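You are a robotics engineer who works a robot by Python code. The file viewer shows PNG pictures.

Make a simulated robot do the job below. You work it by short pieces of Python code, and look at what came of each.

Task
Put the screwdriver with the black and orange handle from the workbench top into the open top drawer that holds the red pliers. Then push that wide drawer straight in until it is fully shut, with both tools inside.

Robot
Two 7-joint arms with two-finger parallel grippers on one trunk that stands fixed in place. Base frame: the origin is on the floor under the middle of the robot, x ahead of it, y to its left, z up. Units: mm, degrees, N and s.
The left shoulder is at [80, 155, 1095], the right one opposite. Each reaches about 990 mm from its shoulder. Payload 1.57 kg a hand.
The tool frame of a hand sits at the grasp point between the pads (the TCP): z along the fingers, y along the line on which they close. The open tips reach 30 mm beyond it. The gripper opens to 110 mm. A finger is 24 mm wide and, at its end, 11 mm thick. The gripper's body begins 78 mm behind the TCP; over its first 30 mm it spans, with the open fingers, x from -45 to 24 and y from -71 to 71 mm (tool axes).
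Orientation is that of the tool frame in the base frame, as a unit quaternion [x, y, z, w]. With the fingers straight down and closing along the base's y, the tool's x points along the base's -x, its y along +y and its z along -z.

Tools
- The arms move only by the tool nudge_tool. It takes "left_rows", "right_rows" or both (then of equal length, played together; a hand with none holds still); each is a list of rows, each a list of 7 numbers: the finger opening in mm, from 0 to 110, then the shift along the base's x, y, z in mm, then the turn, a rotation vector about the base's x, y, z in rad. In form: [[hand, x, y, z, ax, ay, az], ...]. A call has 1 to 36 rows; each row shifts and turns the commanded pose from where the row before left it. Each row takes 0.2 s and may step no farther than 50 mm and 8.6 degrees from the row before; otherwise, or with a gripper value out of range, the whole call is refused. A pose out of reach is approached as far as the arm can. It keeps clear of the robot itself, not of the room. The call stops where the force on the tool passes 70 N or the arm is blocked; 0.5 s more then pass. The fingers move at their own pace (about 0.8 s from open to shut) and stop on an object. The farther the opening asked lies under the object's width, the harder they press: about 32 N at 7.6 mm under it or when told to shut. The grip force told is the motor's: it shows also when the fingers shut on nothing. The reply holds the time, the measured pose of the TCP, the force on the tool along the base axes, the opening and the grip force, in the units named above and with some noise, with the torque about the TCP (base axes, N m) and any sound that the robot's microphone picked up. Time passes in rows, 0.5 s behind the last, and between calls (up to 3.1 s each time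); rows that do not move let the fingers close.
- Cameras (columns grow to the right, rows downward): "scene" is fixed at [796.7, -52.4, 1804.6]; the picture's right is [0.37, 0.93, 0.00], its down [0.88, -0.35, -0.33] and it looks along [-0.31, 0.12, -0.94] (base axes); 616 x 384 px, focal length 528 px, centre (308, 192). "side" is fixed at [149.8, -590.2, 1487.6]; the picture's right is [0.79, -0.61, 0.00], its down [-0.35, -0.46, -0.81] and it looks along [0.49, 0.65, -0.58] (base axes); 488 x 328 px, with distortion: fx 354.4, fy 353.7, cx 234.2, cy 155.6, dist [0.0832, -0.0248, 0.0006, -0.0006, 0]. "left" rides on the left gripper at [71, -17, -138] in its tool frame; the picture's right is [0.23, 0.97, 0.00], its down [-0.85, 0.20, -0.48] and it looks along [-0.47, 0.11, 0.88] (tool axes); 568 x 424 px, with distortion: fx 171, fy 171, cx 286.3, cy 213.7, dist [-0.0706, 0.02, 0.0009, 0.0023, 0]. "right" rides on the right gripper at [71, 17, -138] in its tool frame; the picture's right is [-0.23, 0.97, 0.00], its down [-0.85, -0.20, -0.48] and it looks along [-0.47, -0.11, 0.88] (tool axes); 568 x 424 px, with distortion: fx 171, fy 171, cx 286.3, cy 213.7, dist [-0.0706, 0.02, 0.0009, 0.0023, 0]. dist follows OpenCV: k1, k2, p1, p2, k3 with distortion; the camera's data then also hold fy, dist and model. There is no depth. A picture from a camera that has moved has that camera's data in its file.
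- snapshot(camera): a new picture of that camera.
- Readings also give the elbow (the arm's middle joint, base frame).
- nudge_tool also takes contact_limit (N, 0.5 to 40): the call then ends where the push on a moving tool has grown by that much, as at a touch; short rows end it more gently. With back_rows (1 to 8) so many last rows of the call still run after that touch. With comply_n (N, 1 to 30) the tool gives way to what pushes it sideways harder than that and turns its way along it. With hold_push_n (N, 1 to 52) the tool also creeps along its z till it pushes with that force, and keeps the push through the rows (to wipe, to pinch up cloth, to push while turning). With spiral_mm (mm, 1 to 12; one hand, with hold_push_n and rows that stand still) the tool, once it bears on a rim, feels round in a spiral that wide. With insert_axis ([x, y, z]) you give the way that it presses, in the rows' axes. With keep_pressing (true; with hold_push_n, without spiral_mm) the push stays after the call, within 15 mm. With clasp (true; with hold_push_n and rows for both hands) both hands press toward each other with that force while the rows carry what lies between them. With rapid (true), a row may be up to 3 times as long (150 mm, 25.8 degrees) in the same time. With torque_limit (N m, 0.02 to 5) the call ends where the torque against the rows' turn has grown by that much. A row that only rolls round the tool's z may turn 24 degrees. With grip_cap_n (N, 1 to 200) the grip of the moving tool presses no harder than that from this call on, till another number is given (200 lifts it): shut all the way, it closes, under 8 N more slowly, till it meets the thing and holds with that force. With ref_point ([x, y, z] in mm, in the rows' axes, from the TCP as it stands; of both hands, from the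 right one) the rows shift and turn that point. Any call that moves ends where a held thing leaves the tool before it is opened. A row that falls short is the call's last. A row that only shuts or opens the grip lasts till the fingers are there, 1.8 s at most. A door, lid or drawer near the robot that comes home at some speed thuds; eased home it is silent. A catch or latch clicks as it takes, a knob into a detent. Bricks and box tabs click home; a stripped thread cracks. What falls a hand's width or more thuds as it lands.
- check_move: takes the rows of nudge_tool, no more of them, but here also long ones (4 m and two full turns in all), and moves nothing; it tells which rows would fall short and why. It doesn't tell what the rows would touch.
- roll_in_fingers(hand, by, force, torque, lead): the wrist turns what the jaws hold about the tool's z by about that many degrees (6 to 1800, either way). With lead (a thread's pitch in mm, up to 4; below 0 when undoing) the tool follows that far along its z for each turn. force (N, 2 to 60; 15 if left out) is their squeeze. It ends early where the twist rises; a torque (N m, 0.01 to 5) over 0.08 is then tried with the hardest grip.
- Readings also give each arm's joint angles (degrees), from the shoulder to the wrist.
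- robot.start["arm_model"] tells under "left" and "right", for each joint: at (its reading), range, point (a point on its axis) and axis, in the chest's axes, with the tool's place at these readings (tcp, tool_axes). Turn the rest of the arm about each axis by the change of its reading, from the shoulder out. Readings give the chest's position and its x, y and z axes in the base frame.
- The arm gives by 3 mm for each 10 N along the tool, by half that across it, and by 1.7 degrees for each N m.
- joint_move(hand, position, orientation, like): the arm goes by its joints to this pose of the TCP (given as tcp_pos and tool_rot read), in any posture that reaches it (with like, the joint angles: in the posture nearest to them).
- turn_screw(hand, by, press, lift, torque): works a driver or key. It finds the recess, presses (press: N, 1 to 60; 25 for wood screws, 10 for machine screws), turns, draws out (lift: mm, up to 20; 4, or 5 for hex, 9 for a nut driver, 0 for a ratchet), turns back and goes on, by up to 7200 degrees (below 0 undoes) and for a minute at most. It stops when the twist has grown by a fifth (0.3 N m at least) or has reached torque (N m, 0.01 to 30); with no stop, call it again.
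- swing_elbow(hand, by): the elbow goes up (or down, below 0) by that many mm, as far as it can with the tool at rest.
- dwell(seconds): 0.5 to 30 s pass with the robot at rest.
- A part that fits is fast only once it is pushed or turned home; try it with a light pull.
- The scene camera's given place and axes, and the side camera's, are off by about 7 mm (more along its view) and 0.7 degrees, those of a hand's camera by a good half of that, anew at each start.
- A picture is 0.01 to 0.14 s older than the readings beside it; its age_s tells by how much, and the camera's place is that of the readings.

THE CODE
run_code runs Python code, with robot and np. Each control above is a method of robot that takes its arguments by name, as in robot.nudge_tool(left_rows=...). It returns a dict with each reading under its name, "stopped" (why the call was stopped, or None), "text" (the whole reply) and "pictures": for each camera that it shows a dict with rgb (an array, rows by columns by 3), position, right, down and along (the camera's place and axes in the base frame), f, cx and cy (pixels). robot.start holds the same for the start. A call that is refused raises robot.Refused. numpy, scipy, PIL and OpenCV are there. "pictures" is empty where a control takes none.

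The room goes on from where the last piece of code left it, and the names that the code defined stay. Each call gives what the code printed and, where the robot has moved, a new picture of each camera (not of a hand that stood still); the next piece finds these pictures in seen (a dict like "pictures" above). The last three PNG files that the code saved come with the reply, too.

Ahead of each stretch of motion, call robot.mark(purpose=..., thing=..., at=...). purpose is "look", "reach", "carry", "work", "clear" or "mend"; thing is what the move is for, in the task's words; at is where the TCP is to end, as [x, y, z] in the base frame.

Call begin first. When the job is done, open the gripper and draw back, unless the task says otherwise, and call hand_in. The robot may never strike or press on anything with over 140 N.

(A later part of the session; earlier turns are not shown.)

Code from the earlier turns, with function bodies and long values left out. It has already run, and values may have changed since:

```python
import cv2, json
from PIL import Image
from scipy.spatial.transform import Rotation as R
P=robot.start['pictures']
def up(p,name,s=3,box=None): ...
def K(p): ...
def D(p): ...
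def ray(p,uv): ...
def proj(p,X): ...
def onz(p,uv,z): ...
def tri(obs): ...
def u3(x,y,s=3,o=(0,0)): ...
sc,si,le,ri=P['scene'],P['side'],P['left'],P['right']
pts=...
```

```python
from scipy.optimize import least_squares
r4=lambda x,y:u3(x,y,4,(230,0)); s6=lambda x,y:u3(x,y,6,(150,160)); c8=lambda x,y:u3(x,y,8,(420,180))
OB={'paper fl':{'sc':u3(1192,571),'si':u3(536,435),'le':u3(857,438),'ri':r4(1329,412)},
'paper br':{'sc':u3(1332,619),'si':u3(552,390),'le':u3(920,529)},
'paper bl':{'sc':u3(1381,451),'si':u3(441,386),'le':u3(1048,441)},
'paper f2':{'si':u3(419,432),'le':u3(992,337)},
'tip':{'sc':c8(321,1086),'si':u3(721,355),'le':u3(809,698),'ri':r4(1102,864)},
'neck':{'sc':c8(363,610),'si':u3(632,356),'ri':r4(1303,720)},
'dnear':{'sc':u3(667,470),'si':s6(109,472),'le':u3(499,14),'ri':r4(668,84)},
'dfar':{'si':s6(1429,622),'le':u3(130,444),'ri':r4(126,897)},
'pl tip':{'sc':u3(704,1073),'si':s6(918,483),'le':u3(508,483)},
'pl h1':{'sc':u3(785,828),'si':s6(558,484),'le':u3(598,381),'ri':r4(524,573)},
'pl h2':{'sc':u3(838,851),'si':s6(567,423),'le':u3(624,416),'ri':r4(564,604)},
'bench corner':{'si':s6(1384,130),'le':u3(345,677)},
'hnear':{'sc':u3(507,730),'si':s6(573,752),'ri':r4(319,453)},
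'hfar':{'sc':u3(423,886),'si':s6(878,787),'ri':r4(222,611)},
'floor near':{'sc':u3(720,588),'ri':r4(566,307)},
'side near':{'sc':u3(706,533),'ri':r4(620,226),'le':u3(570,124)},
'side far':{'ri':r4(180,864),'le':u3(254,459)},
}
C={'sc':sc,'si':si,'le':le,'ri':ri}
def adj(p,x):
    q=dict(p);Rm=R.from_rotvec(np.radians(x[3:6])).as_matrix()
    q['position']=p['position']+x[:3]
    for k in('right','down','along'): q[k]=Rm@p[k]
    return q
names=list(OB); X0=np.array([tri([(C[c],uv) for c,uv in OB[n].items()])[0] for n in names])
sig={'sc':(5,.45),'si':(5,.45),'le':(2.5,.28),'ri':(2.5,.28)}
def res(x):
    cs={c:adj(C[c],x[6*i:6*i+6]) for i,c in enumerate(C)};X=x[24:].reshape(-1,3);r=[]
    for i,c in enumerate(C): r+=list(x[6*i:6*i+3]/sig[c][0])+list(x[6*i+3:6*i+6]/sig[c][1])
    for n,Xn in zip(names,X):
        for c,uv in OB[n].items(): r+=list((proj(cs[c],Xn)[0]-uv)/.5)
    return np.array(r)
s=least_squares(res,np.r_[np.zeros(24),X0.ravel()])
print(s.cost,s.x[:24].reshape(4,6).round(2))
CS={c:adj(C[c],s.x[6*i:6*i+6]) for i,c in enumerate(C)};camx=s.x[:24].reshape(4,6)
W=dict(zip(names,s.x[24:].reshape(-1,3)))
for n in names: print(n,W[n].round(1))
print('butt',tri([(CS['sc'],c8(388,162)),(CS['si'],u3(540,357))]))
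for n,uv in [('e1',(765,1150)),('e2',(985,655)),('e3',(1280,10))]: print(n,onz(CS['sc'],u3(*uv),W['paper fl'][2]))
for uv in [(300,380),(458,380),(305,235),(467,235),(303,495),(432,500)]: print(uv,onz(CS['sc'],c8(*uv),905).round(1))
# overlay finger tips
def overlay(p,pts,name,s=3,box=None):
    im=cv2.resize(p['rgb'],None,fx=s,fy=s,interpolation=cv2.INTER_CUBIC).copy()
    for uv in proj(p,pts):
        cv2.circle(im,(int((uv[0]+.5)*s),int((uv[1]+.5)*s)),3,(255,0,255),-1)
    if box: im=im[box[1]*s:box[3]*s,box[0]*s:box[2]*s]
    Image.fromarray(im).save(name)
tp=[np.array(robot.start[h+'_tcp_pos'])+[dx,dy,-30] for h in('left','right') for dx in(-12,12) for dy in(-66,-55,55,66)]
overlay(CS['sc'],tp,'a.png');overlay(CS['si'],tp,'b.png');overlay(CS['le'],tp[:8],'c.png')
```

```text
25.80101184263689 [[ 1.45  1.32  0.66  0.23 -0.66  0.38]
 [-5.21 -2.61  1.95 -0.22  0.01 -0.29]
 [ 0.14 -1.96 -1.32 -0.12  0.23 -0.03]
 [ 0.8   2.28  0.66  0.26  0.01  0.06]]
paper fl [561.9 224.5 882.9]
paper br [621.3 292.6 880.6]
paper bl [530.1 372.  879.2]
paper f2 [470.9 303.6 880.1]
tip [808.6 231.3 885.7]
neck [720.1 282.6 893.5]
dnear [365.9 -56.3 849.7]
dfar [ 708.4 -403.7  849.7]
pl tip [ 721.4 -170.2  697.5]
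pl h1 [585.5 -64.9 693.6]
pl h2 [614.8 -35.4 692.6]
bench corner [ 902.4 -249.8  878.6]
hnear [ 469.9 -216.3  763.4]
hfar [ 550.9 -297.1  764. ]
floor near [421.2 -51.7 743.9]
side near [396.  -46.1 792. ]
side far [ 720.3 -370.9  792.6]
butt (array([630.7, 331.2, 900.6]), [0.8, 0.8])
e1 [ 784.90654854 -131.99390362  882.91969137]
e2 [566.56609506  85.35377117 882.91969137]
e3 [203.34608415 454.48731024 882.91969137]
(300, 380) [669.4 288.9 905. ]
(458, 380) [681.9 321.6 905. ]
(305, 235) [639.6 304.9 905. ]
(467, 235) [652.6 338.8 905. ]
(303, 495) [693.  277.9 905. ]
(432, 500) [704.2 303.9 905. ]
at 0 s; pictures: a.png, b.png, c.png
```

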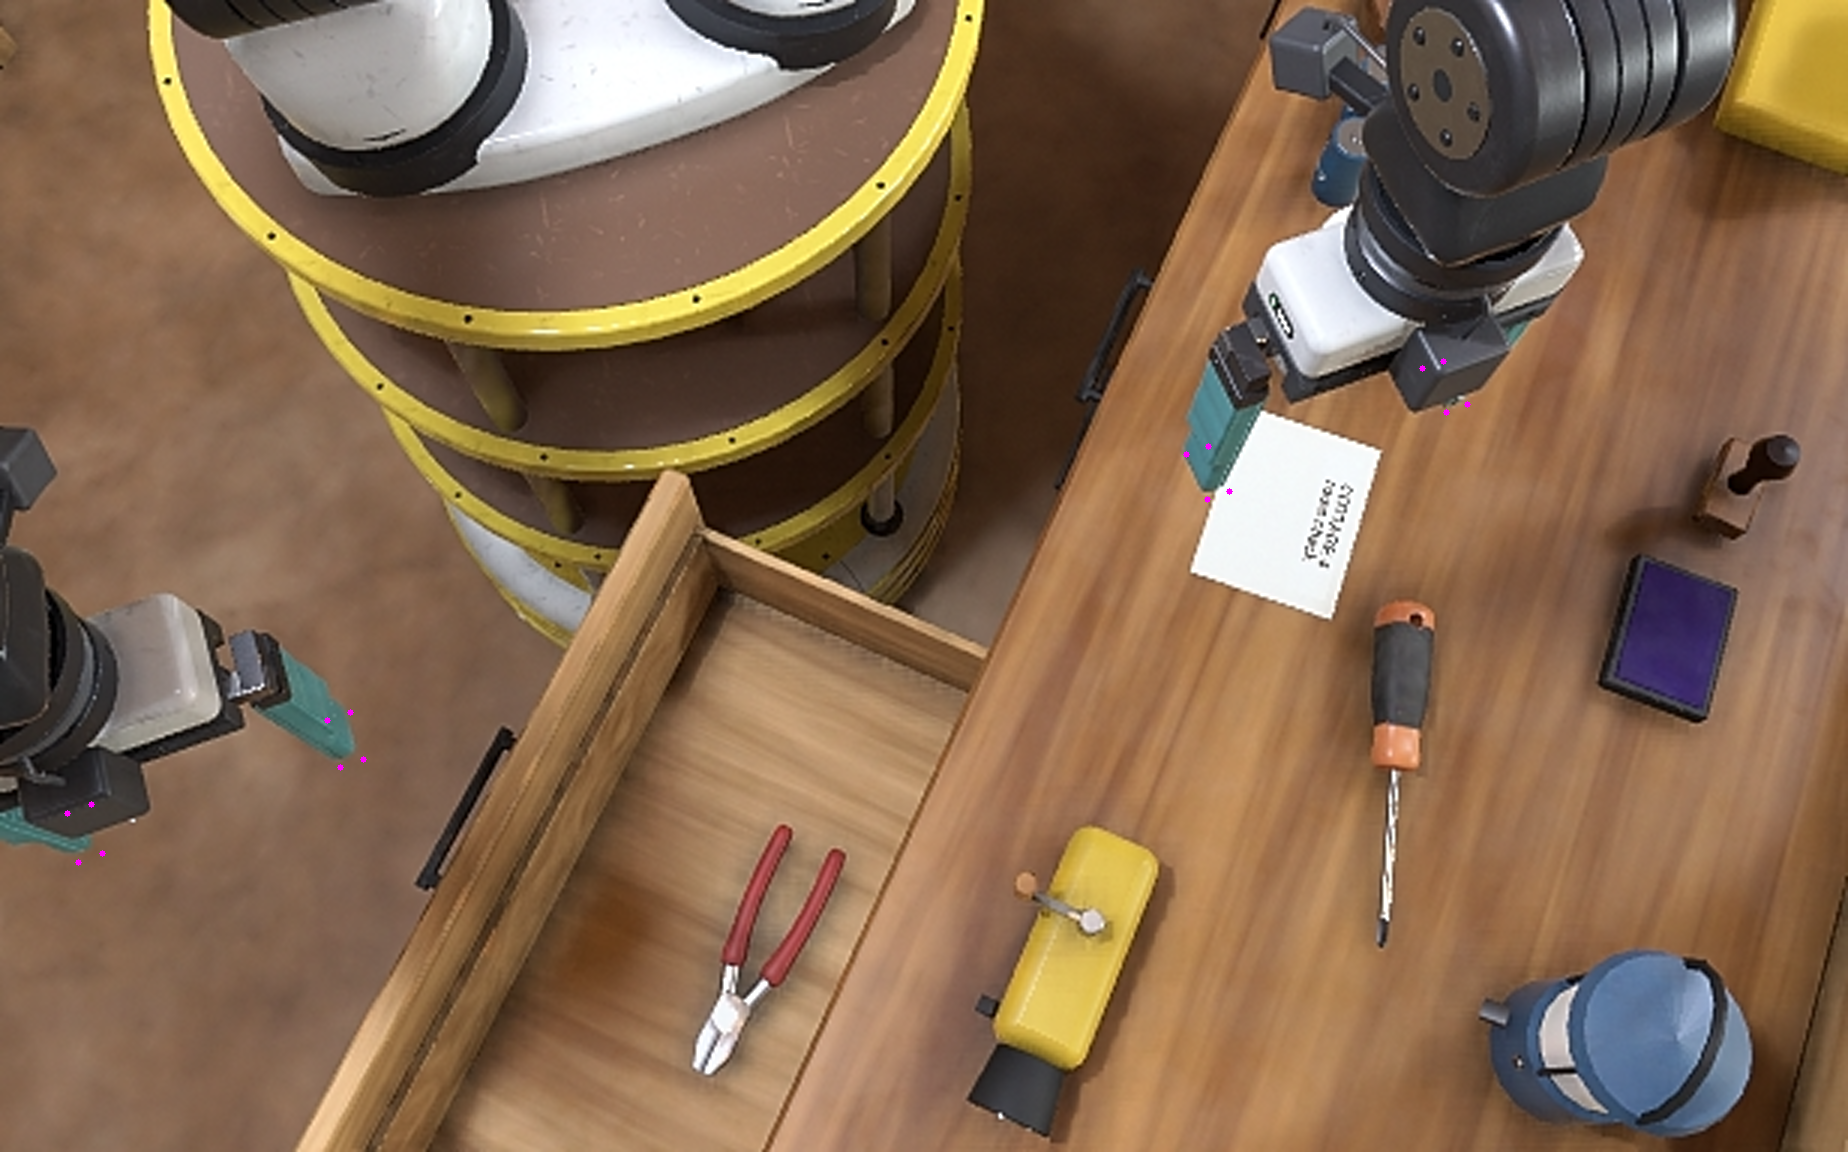

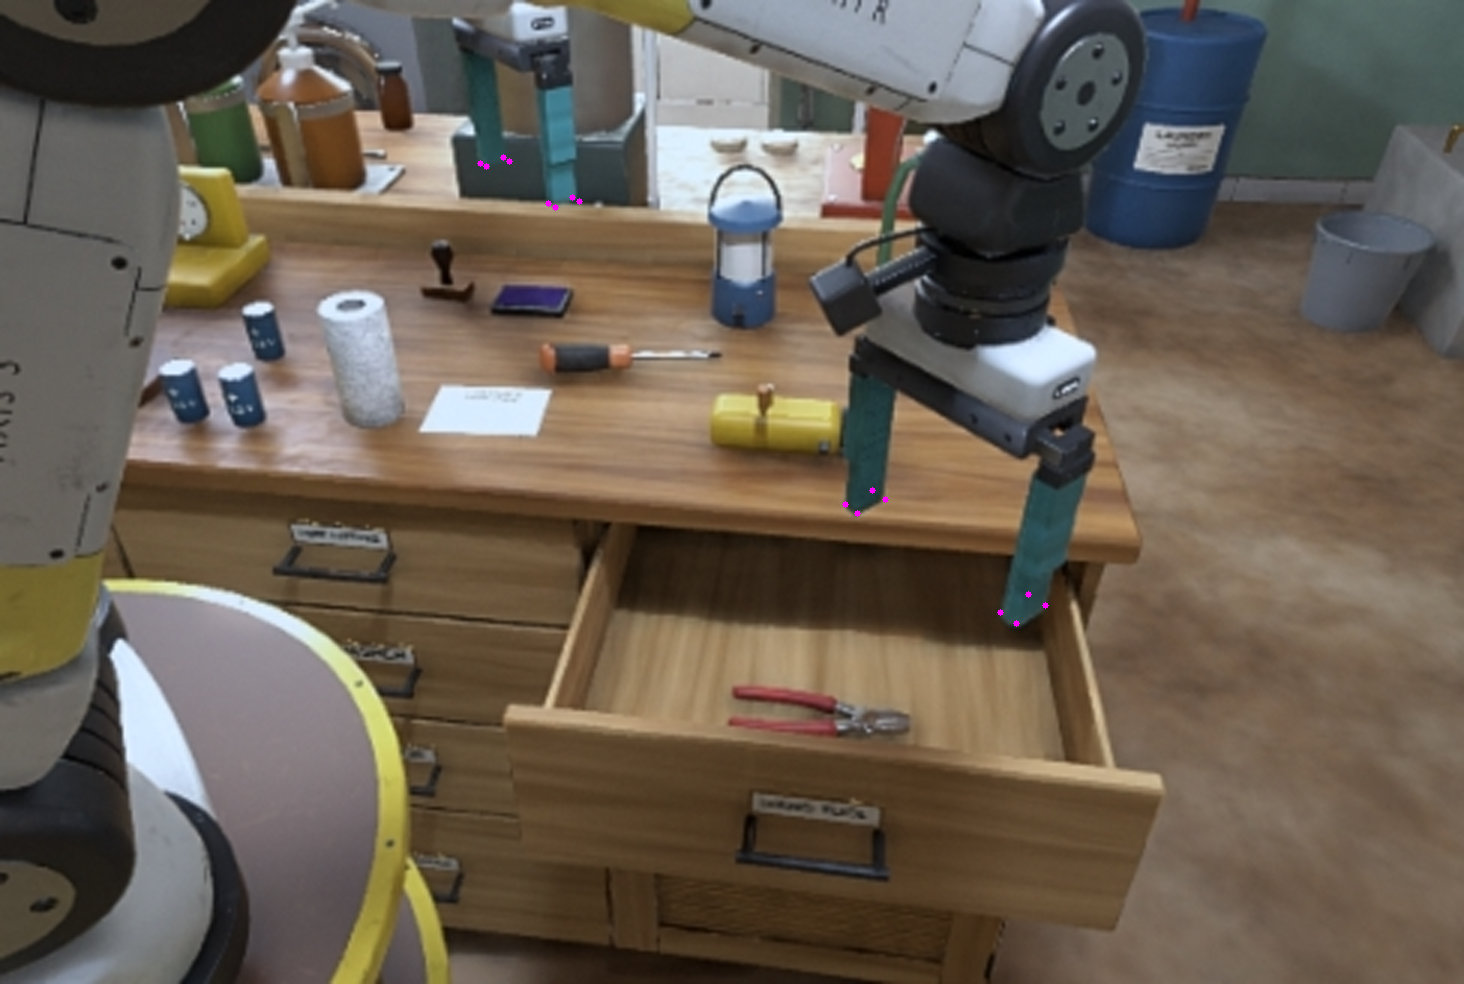

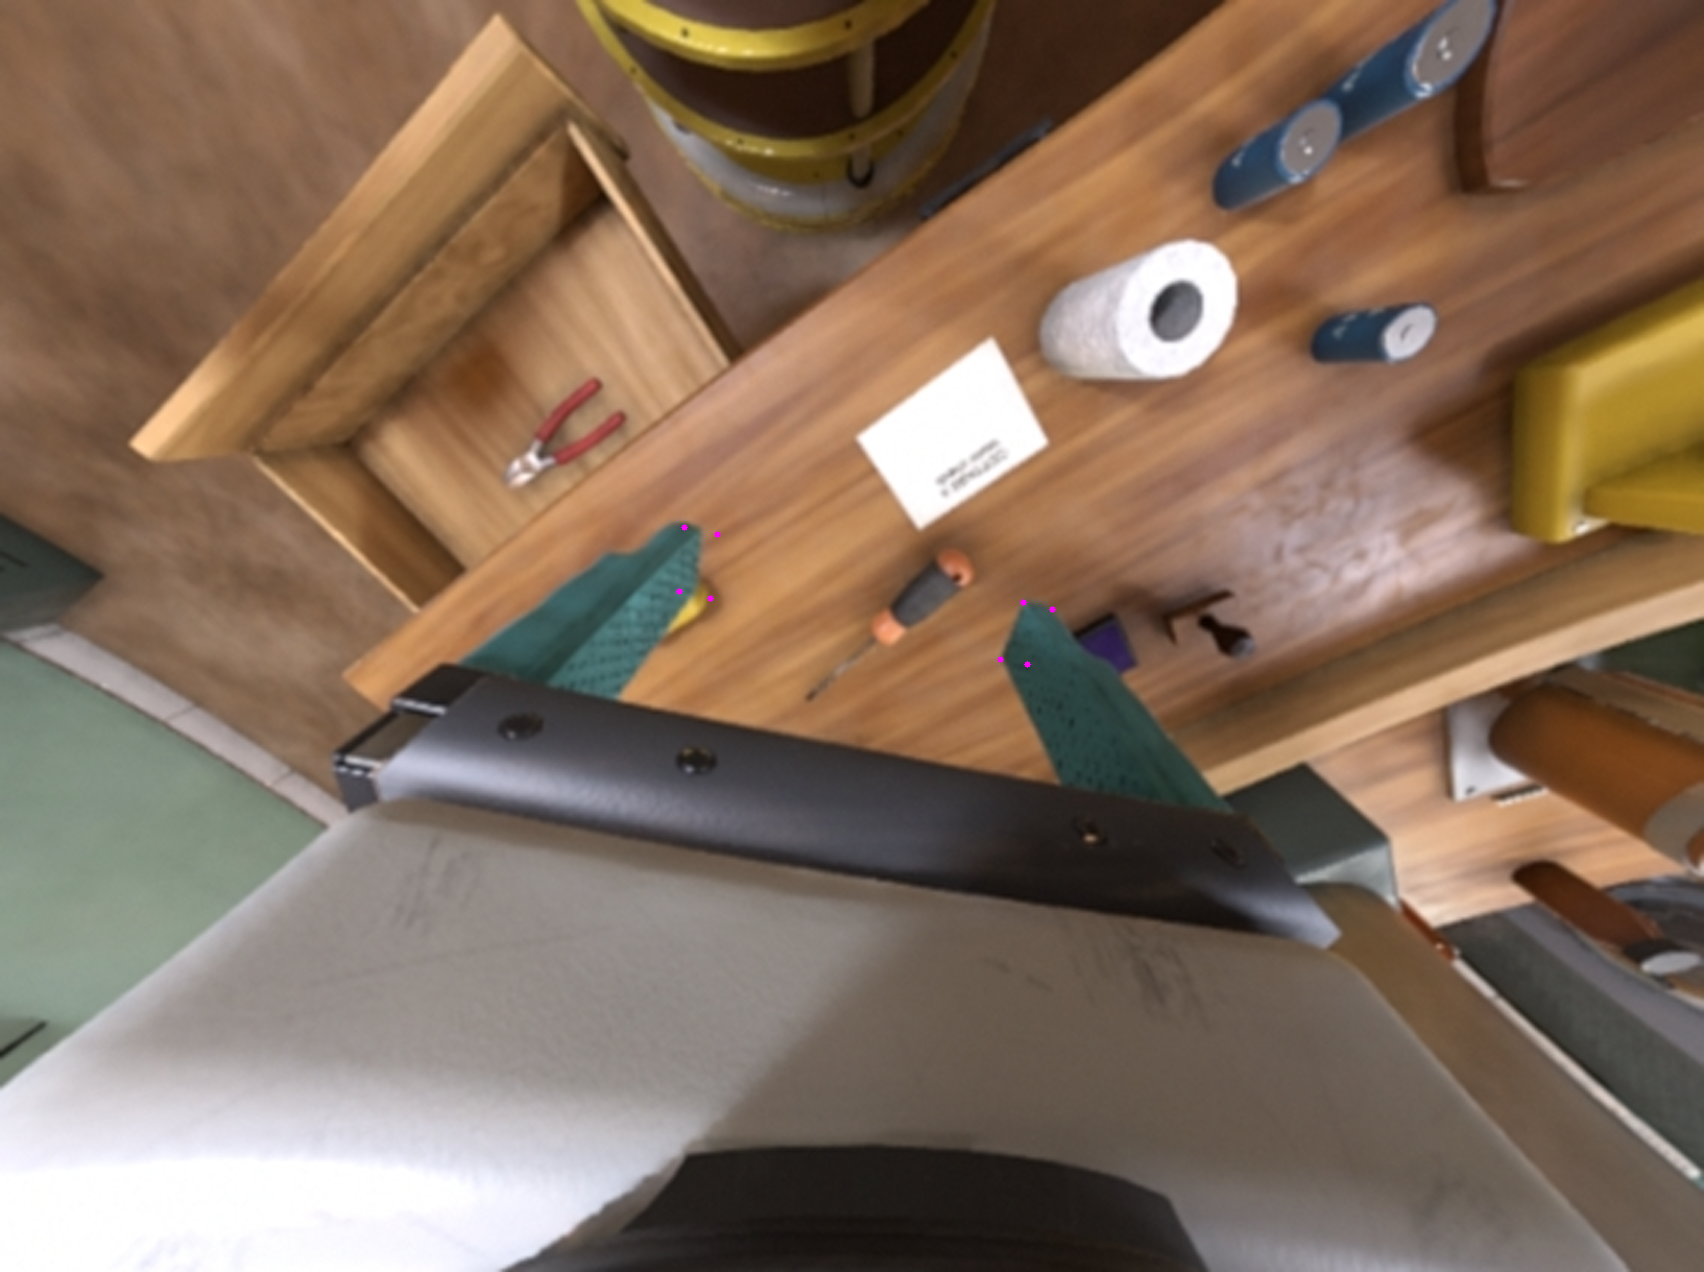

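```python
from scipy.interpolate import PchipInterpolator
st=dict(robot.start)
U=W['dfar']-W['dnear'];U[2]=0;U/=np.linalg.norm(U);N=np.array([-U[1],U[0],0]);Z=np.array([0,0,1.])
def B(u,n,z): return u*U+n*N+z*Z
def toB(X): X=np.array(X);return np.array([X@U,X@N,X[2]]).round(1)
DOWN=R.from_quat([0,1,0,0])
def yaw(a): return R.from_euler('z',a,degrees=True)*DOWN
def rows_to(hand,way,rot=None,grip=None,n=None,vmax=42,rspan=(0,1)):
    p0=np.array(st[hand+'_tcp_pos'],float);r0=R.from_quat(st[hand+'_tool_rot'])
    pts=np.vstack([p0]+[np.array(w,float) for w in way])
    d=np.r_[0,np.cumsum(np.linalg.norm(np.diff(pts,axis=0),axis=1))]
    q=PchipInterpolator(d,pts)(np.linspace(0,d[-1],600))
    L=np.r_[0,np.cumsum(np.linalg.norm(np.diff(q,axis=0),axis=1))]
    rv=np.zeros(3) if rot is None else (rot*r0.inv()).as_rotvec()
    m=n or 3
    while True:
        t=(np.arange(m)+.5)/m;v=np.sin(np.pi/2*np.clip(np.minimum(t,1-t)/.3,0,1));sfr=np.r_[0,np.cumsum(v)]/v.sum()
        dp=np.diff(np.stack([np.interp(sfr*L[-1],L,q[:,i]) for i in range(3)],1),axis=0)
        dr=np.diff(np.clip((sfr-rspan[0])/(rspan[1]-rspan[0]),0,1))[:,None]*rv
        if n or (np.linalg.norm(dp,axis=1).max()<=vmax and np.degrees(np.linalg.norm(dr,axis=1).max())<=8): break
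        m+=1
    return [[float(grip)]+a.tolist()+b.tolist() for a,b in zip(dp,dr)]
def go(**k):
    r=robot.nudge_tool(**k);st.update({a:b for a,b in r.items() if a!='pictures'});print(r['text']);return r
print(U,N)
pre=[680,305,975]
rows=rows_to('left',[[668,296,1040],pre],yaw(-29.3),62,rspan=(0,.9))
print(len(rows),robot.check_move(left_rows=rows)['text'])
robot.mark(purpose='reach',thing='screwdriver with the black and orange handle',at=[680,305,915])
r=go(left_rows=rows)
```

```text
[ 0.70206602 -0.71211186  0.        ] [0.71211186 0.70206602 0.        ]
8 every row is in reach
time_s: 2.5
left_tcp_pos: [678.9, 307.1, 973.9]
left_tool_rot: [0.252, 0.968, -0.001, -0.001]
left_force: [0.5, -0.6, 0.4]
left_ft_torque: [0.01, 0.03, 0.01]
left_grip_width: 62.1
left_finger_force: 0.0
left_joint angles: [12.2, 40.5, -0.2, 76.9, -10.0, 61.0, -36.8]
left_elbow: [357.3, 258.1, 1354.5]
right_tcp_pos: [548.5, -297.1, 1114.0]
right_tool_rot: [-0.001, 1.0, 0.0, -0.001]
right_force: [0.5, 0.2, 0.5]
right_ft_torque: [0.01, 0.01, 0.01]
right_grip_width: 110.0
right_finger_force: 0.1
right_joint angles: [11.4, 14.6, -0.7, 96.1, -9.5, 67.6, -8.6]
right_elbow: [213.7, -238.4, 1453.3]
left joints allow a turn about the tool's z of: [160.0, -250.0]
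chest position: [84.1, 0.1, 1094.7]
chest axes: [[1.0, 0.0, -0.0034], [0.0, 1.0, 0.0], [0.0034, 0.0, 1.0]]
at 2 s; pictures: scene, left, side
```

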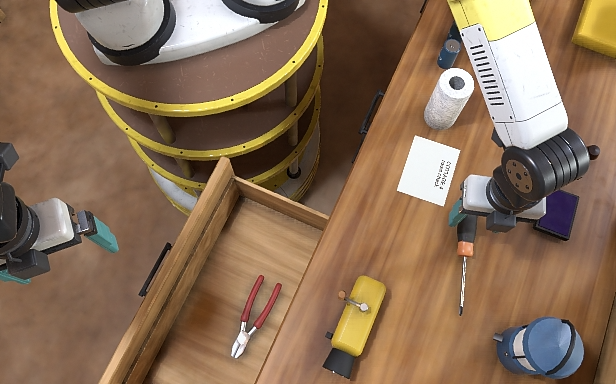

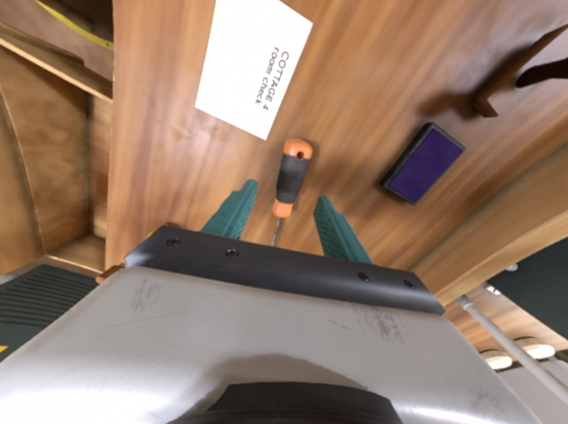

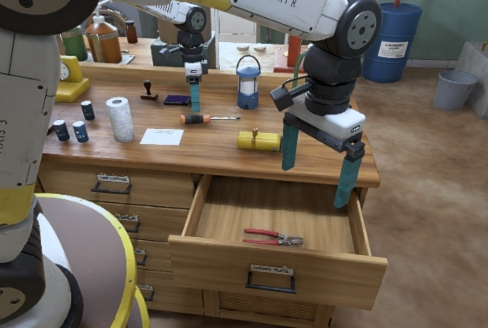

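```python
l2=seen['left']
up(l2,'a.png',6,(180,0,380,260))
up(seen['side'],'b.png',8,(130,60,260,160))
for n,uv in [('paper fl',(195,106.5)),('paper br',(266,140)),('paper bl',(312.5,23))]:
    print(n,tri([(l2,uv),(le,OB[n]['le'])]),tri([(l2,uv),(CS['si'],OB[n]['si'])]),tri([(l2,uv),(CS['sc'],OB[n]['sc'])]))
for uv in [(298,140),(282,217),(279,175),(304,179),(273,245)]: print(uv,onz(l2,uv,897).round(1))
```

```text
paper fl (array([562.5, 227.6, 884.5]), [1.6, 1.6]) (array([561.4, 226.4, 880.5]), [1.2, 1.2]) (array([560.6, 226.1, 878.5]), [0.6, 0.6])
paper br (array([622.3, 296. , 881.9]), [1.2, 1.2]) (array([622.3, 295.7, 877.8]), [0.9, 0.9]) (array([620.8, 295.4, 875.2]), [0.9, 0.9])
paper bl (array([530.2, 375. , 883.2]), [1.3, 1.3]) (array([529.7, 376. , 878.9]), [1.7, 1.7]) (array([524.2, 380. , 862.8]), [1.7, 1.7])
(298, 140) [631.1 334.9 897. ]
(282, 217) [725.7 287.  897. ]
(279, 175) [665.3 301.1 897. ]
(304, 179) [679.3 330.7 897. ]
(273, 245) [771.  258.3 897. ]
at 2 s; pictures: a.png, b.png
```

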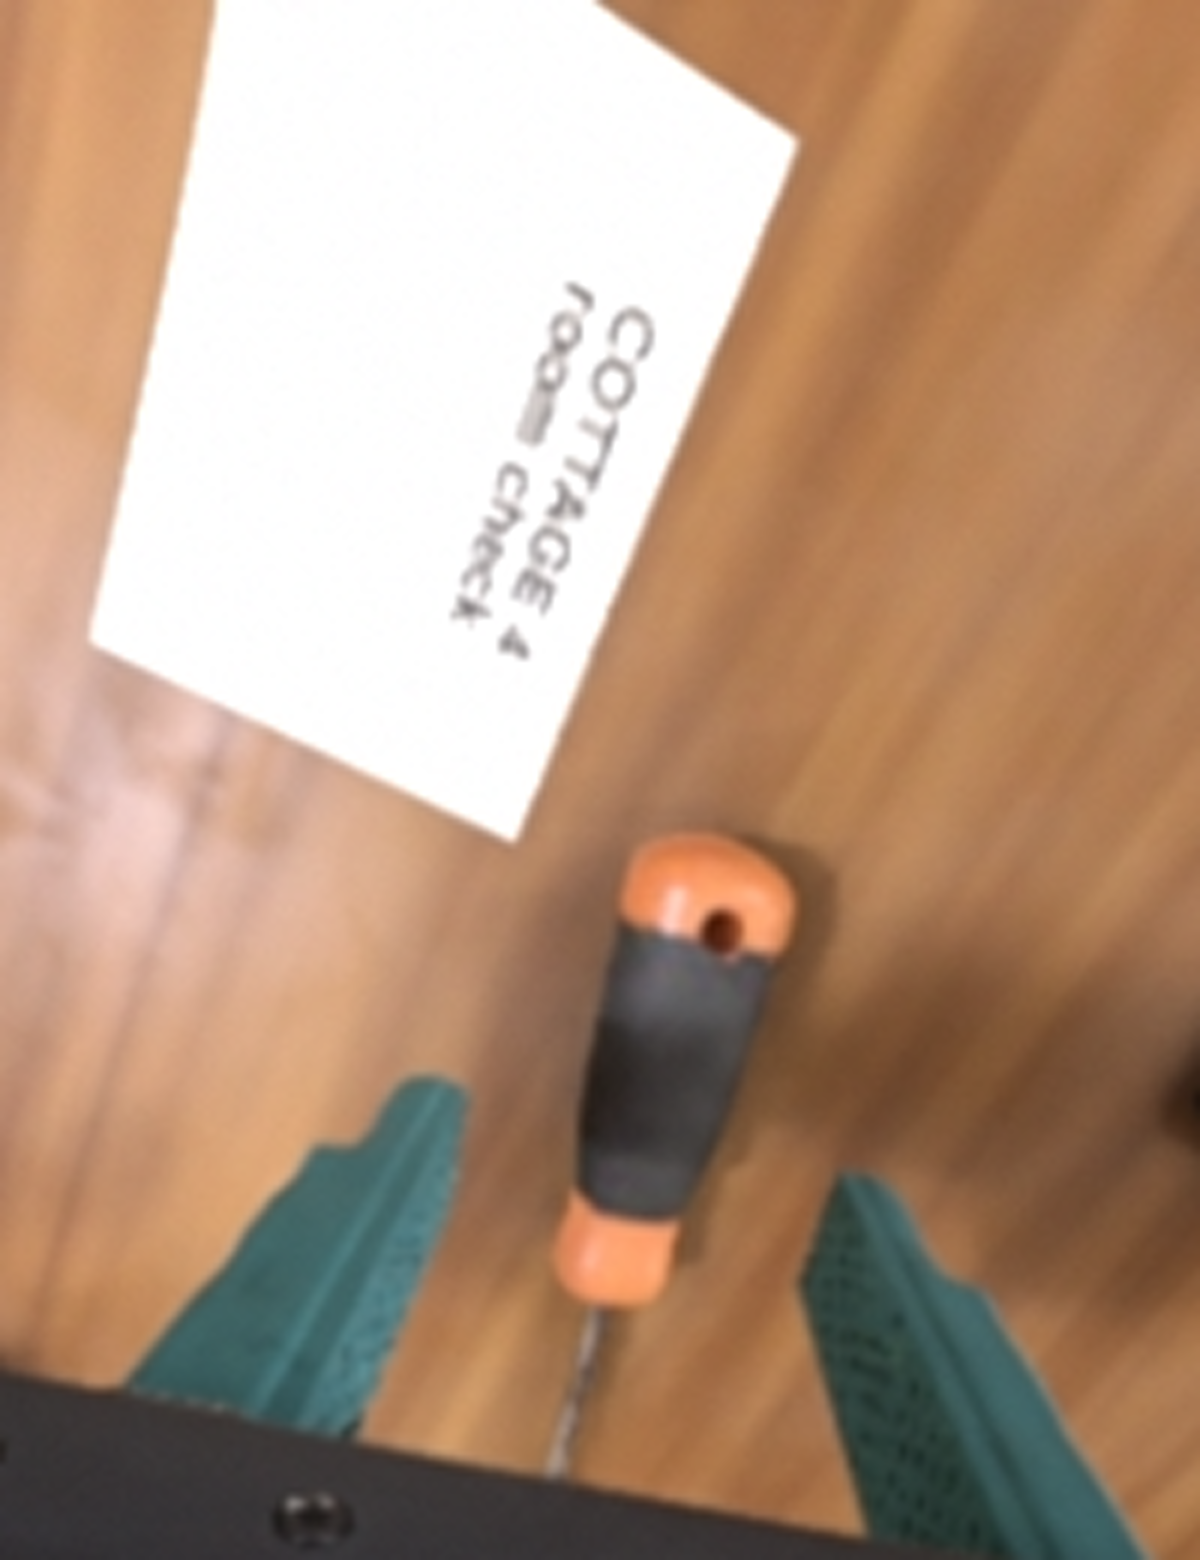

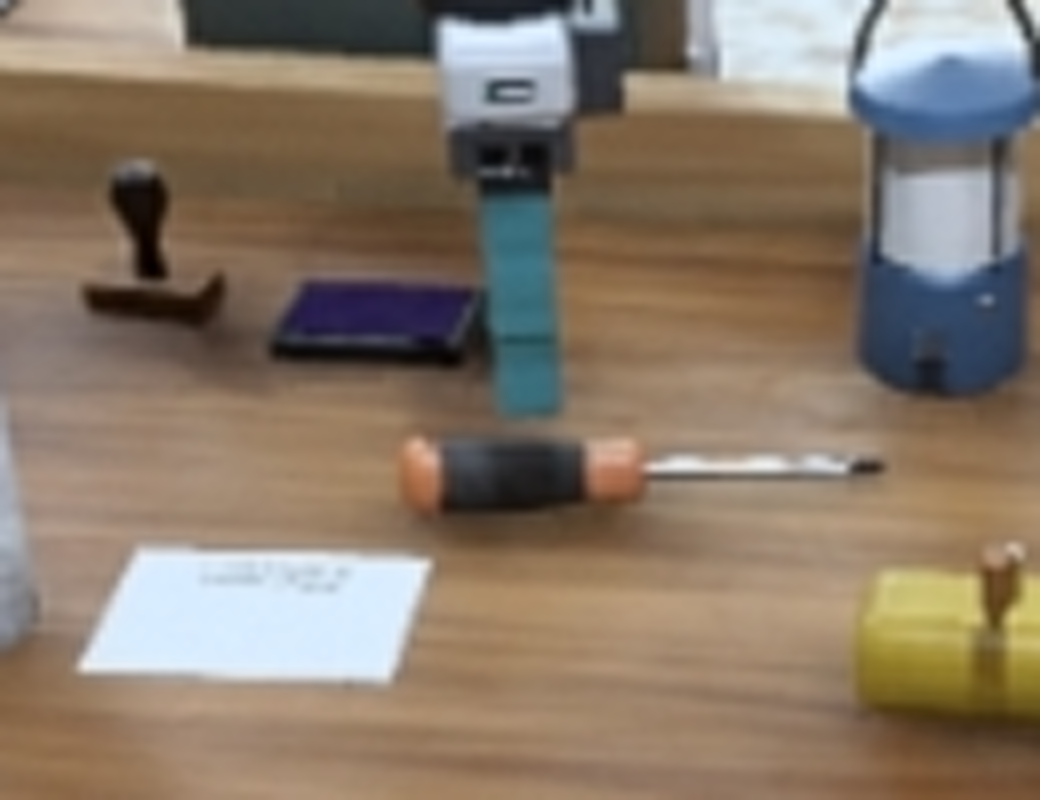

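```python
g=[676.3,312.2,915.5]
robot.mark(purpose='reach',thing='screwdriver with the black and orange handle',at=g)
rows=rows_to('left',[g],yaw(-29),62,n=6)+[[62,0,0,0,0,0,0],[0,0,0,0,0,0,0]]
r=go(left_rows=rows)
```

```text
time_s: 4.9
left_tcp_pos: [675.1, 311.8, 917.8]
left_tool_rot: [0.253, 0.968, 0.002, 0.002]
left_force: [0.2, -1.1, 0.7]
left_mean force: [-0.05, -0.08, 0.16]
left_ft_torque: [-0.02, 0.0, -0.01]
left_grip_width: 32.7
left_finger_force: 31.8
left_joint angles: [13.2, 43.7, -0.7, 80.6, -10.6, 53.6, -36.8]
left_elbow: [371.0, 263.8, 1334.8]
right_tcp_pos: [548.5, -297.1, 1113.9]
right_tool_rot: [-0.001, 1.0, 0.0, -0.001]
right_force: [0.0, 0.3, 0.2]
right_mean force: [-0.01, 0.03, -0.26]
right_ft_torque: [-0.01, 0.05, 0.02]
right_grip_width: 110.0
right_finger_force: 0.1
right_joint angles: [11.4, 14.6, -0.7, 96.1, -9.5, 67.5, -8.6]
right_elbow: [213.7, -238.4, 1453.3]
left joints allow a turn about the tool's z of: [160.0, -250.0]
chest position: [84.1, -0.0, 1094.7]
chest axes: [[1.0, 0.0, -0.0035], [0.0, 1.0, 0.0], [0.0035, 0.0, 1.0]]
at 5 s; pictures: scene, left, side
```

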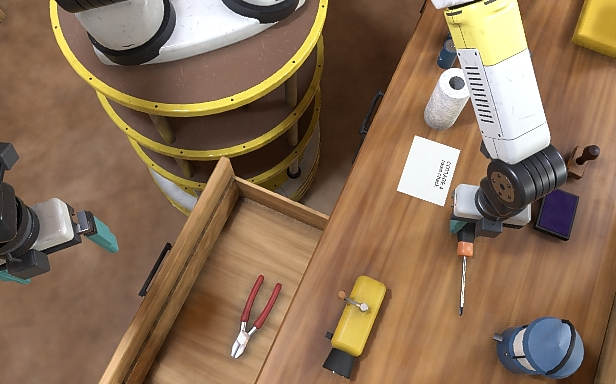

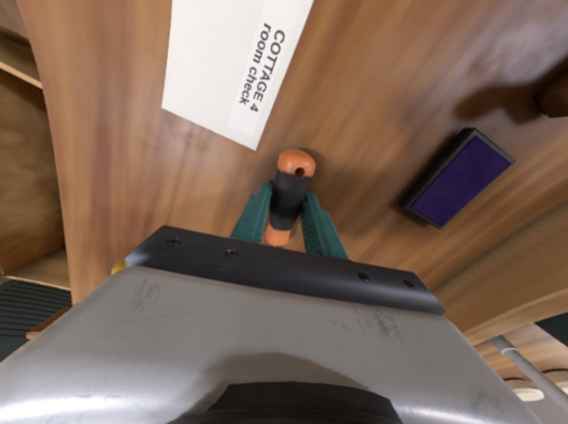

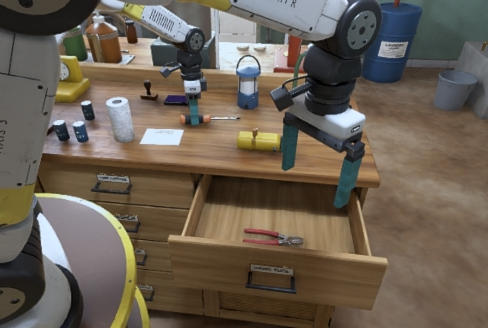

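```python
print('knob',toB(tri([(CS['sc'],u3(1025,883)),(CS['si'],u3(766,387))])[0]),'torch end',toB(onz(CS['sc'],u3(1120,835),925)),'tcp',toB(st['left_tcp_pos']))
p=toB(st['left_tcp_pos'])
way=[B(p[0]+2,p[1]-5,970),B(275,630,1015),B(340,470,1010),B(392,350,950),B(398,335,870)]
rows=rows_to('left',way,yaw(-45.4),0,rspan=(.1,.8))
print(len(rows),robot.check_move(left_rows=rows+[[0,0,0,-150,0,0,0]])['text'])
robot.mark(purpose='carry',thing='screwdriver with the black and orange handle',at=B(398,335,725).tolist())
r=go(left_rows=rows)
print(toB(st['left_tcp_pos']))
up(robot.snapshot(camera='left')['pictures']['left'],'a.png',3);up(robot.snapshot(camera='scene')['pictures']['scene'],'b.png',4,(80,100,400,384));up(robot.snapshot(camera='side')['pictures']['side'],'c.png',5,(130,80,400,328))
```

```text
knob [467.5 538.5 970.4] torch end [413.3 576.8 925. ] tcp [251.9 699.7 917.8]
17 every row is in reach
time_s: 9.3
left_tcp_pos: [519.6, -50.6, 870.1]
left_tool_rot: [0.382, 0.924, 0.001, -0.002]
left_force: [0.3, -0.4, -0.7]
left_ft_torque: [0.04, 0.04, 0.0]
left_grip_width: 32.6
left_finger_force: 32.1
left_joint angles: [-22.4, 40.5, 3.8, 111.1, -19.6, 34.1, -2.9]
left_elbow: [341.1, 89.9, 1382.8]
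right_tcp_pos: [548.5, -298.0, 1113.7]
right_tool_rot: [-0.001, 1.0, 0.0, -0.001]
right_force: [0.5, 0.3, -0.2]
right_ft_torque: [0.01, -0.03, 0.02]
right_grip_width: 110.0
right_finger_force: 0.1
right_joint angles: [11.4, 14.7, -0.7, 96.1, -9.5, 67.6, -8.5]
right_elbow: [215.2, -238.3, 1454.6]
left joints allow a turn about the tool's z of: [210.0, -230.0]
chest position: [83.4, -0.9, 1095.5]
chest axes: [[1.0, 0.0, -0.0033], [0.0, 1.0, 0.0008], [0.0033, -0.0008, 1.0]]
[400.8 334.5 870.1]
at 9 s; pictures: scene, left, side, a.png, b.png, c.png
```

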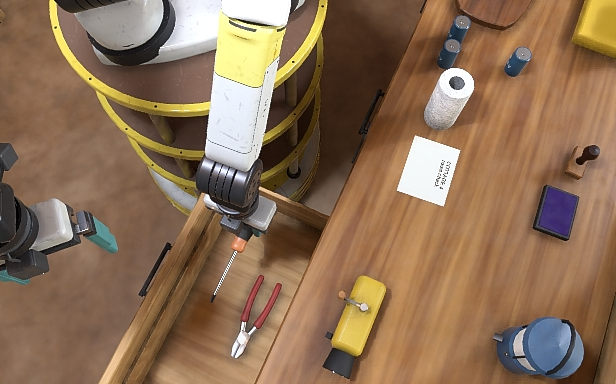

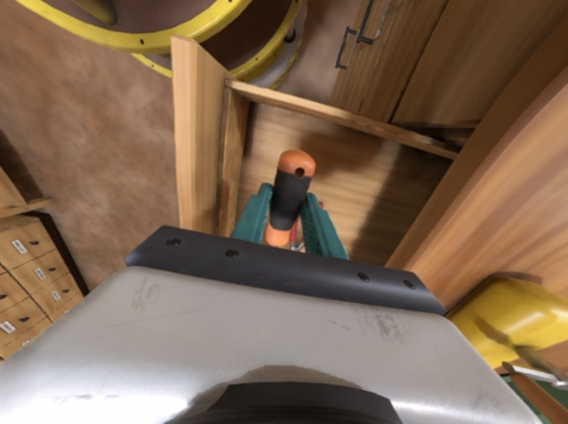

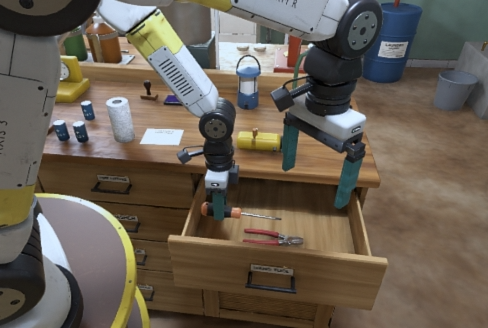

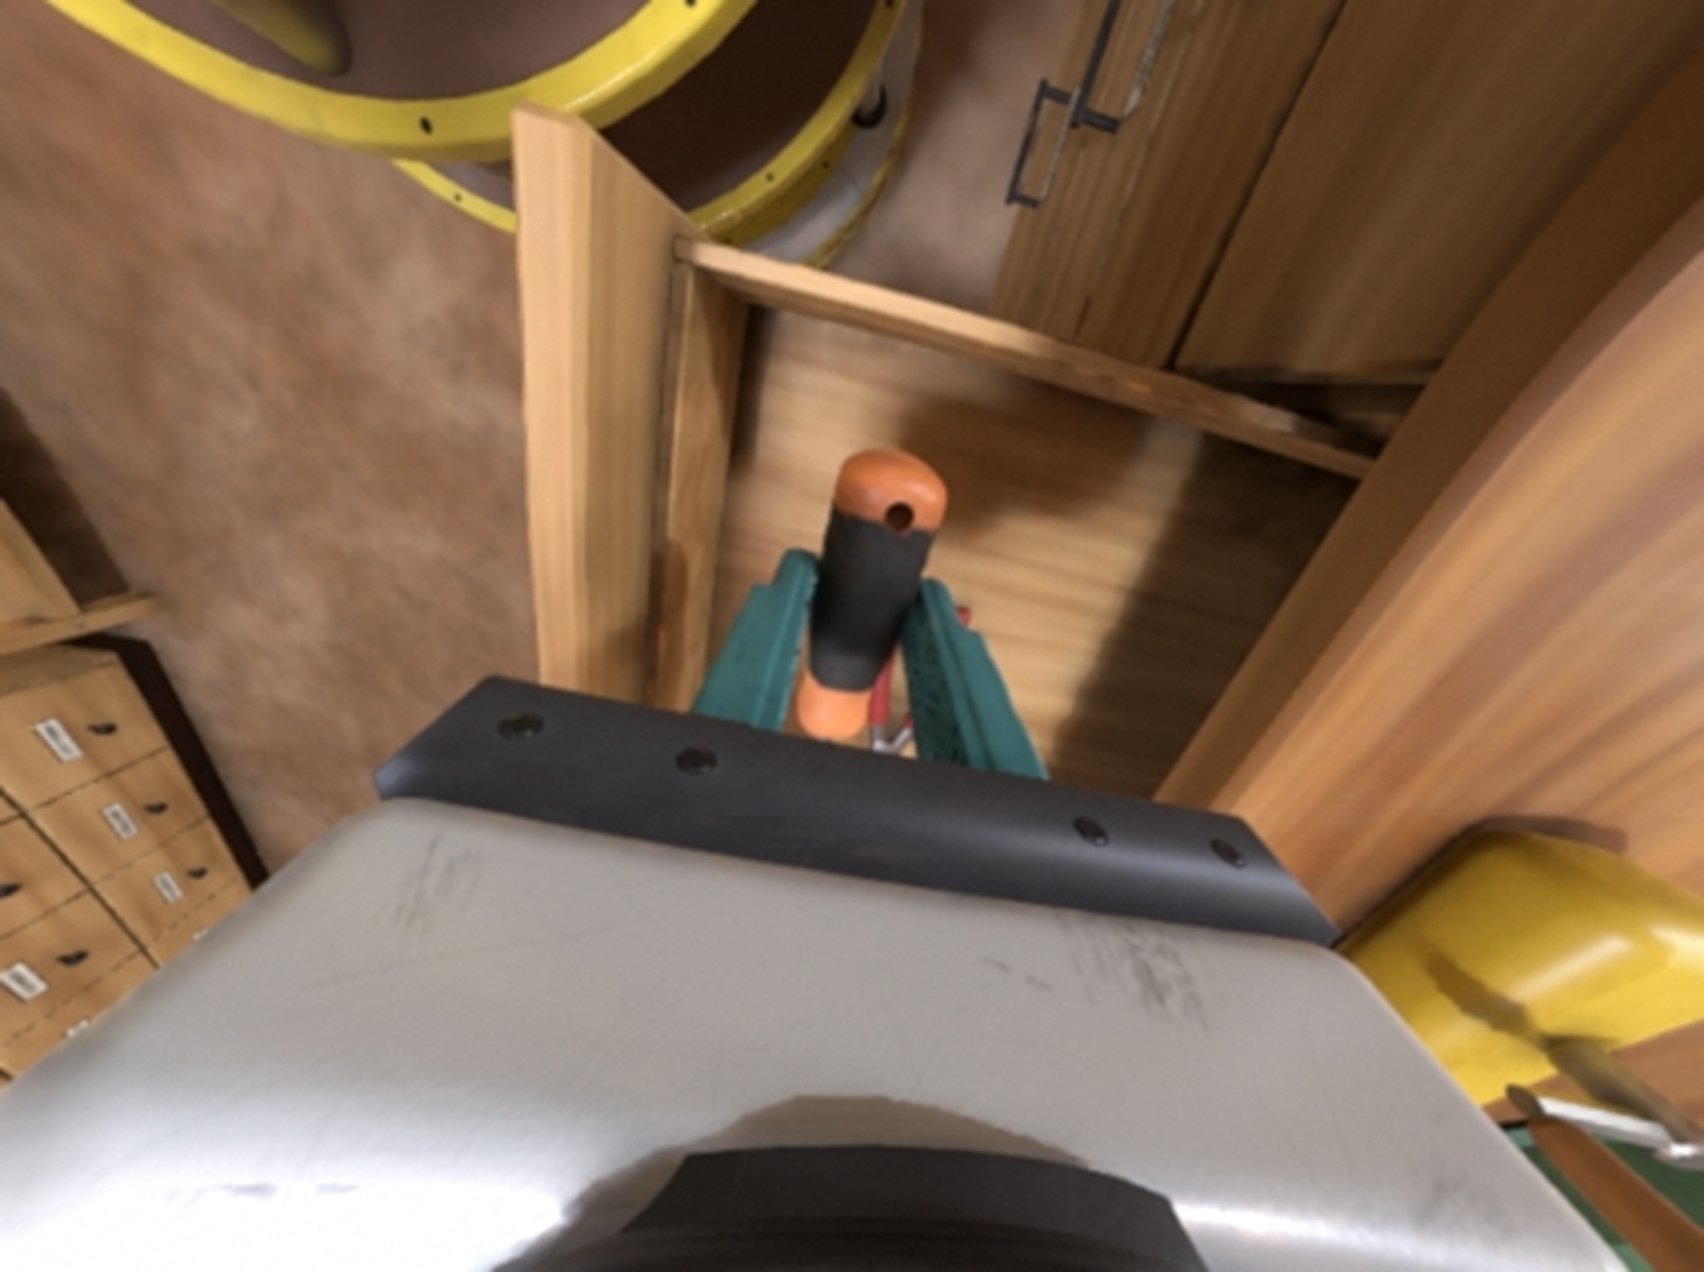

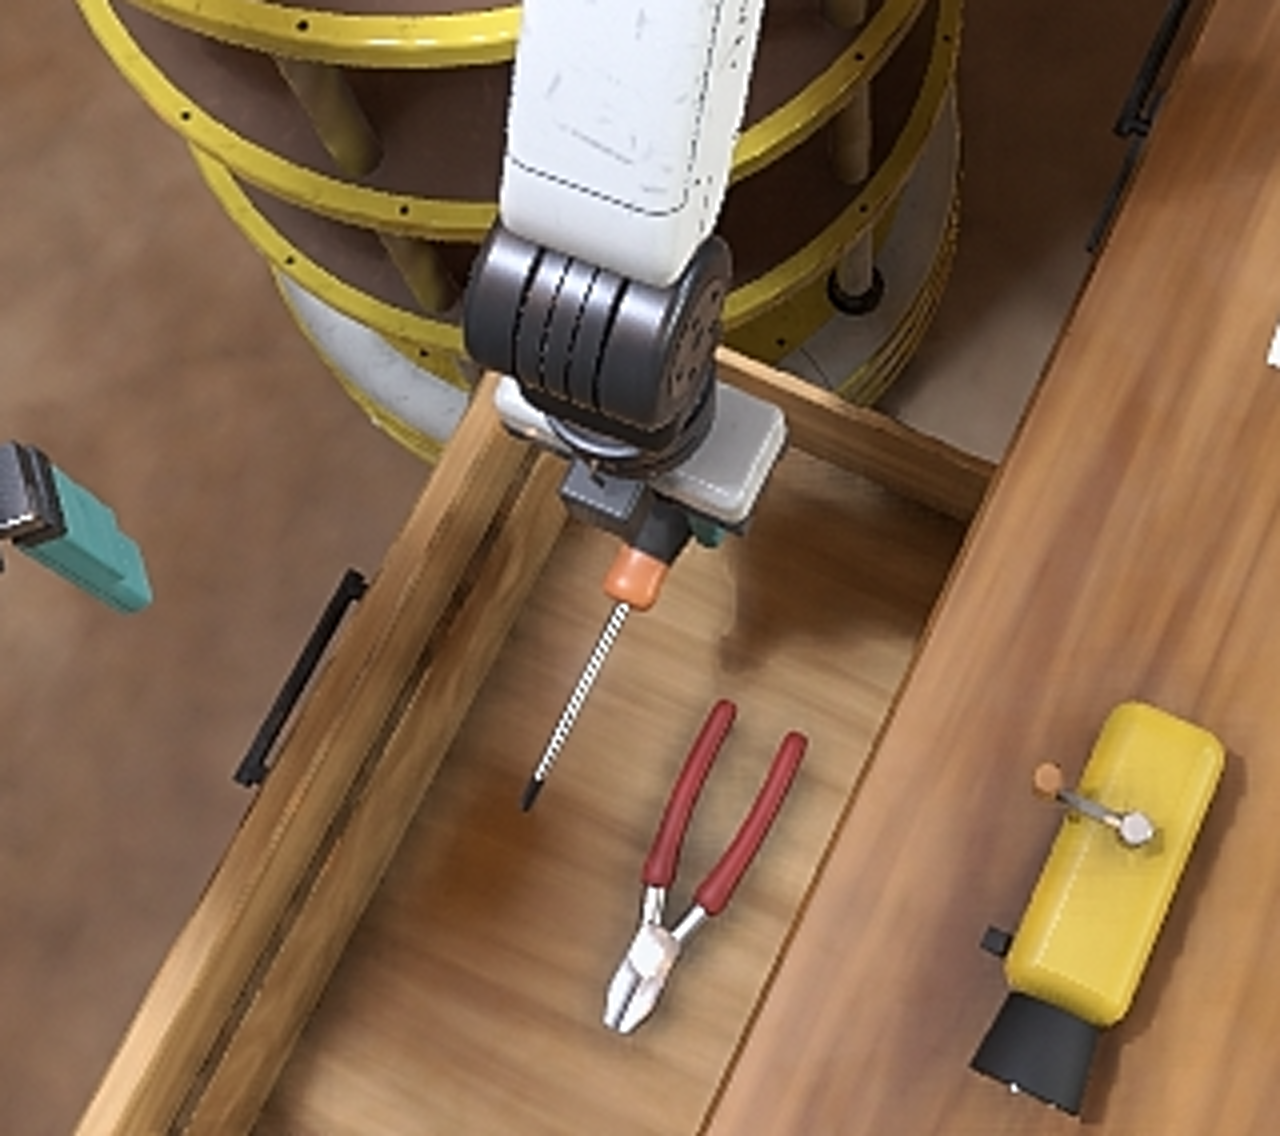

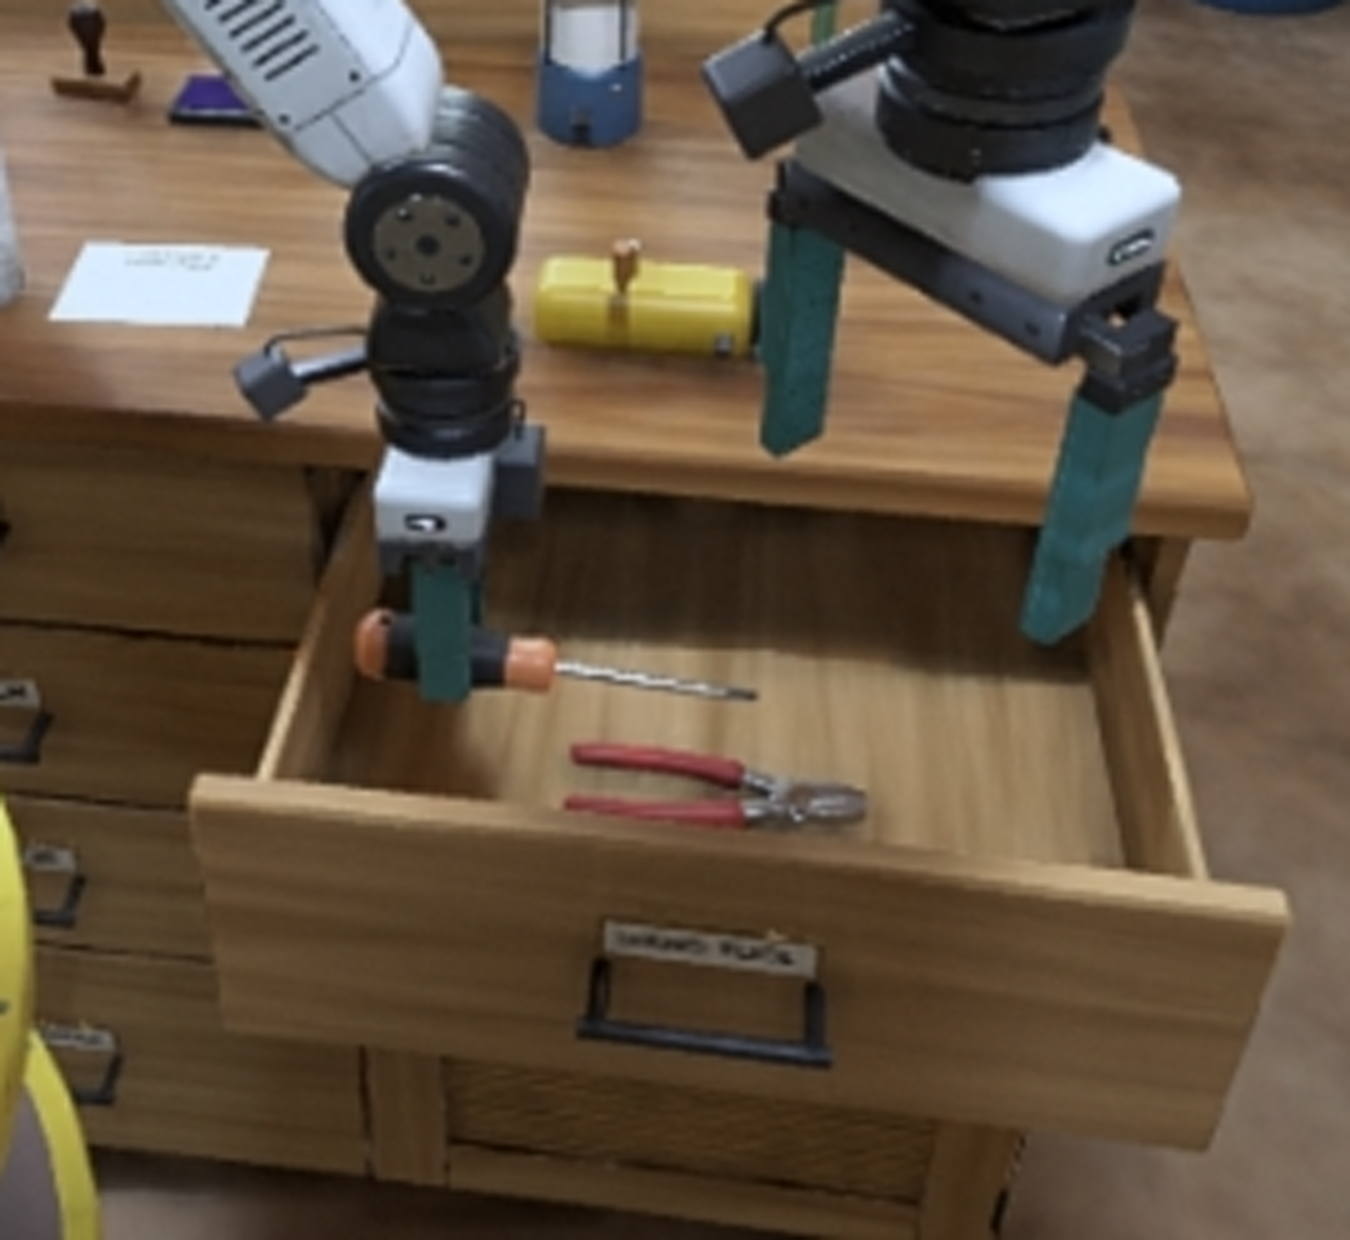

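```python
l3=seen['left']
print('front outer corner',toB(tri([(l3,u3(513,108)),(CS['si'],OB['dnear']['si']),(CS['le'],OB['dnear']['le'])])[0]))
for nme,uv,z in [('front inner',(588,122),850),('front inner',(586,680),850),('side',(700,262),792),('side',(1200,400),792),('bench',(1240,800),881),('bench',(1700,205),881),('plier h2',(962,610),693),('floor corner',(748,307),688),('floor edge',(715,600),688)]:
    print(nme,toB(onz(l3,u3(*uv),z)))
print('floor corner',toB(tri([(CS['sc'],u3(720,588)),(CS['le'],u3(606,195))])[0]))
print('neighbour handle',toB(tri([(CS['si'],u3(388,577)),(CS['ri'],r4(886,186))])[0]),'post foot',toB(tri([(CS['si'],u3(391,553)),(CS['ri'],r4(922,204))])[0]))
print('neighbour front corner low',toB(tri([(l3,u3(1175,368)),(CS['ri'],r4(800,432))])[0]))
print('handle',toB(W['hnear']),toB(W['hfar']),toB(W['dnear']),toB(W['dfar']))
```

```text
front outer corner [296.3 222.2 849.5]
front inner [293.  240.8 850. ]
front inner [454.2 240.6 850. ]
side [309.4 253.1 792. ]
side [307.8 449.  792. ]
bench [428.5 478.7 881. ]
bench [266.1 468.3 881. ]
plier h2 [456.6 418.2 693. ]
floor corner [314.1 250.4 688. ]
floor edge [490.8 253.  688. ]
floor corner [327.5 262.8 725.6]
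neighbour handle [184.8 363.8 815.8] post foot [184.4 381.3 827.4]
neighbour front corner low [291.6 455.6 735.9]
handle [483.9 182.7 763.4] [598.3 183.7 764. ] [297.  221.1 849.7] [784.8 221.1 849.7]
at 9 s; pictures: none, as the robot has not moved
```

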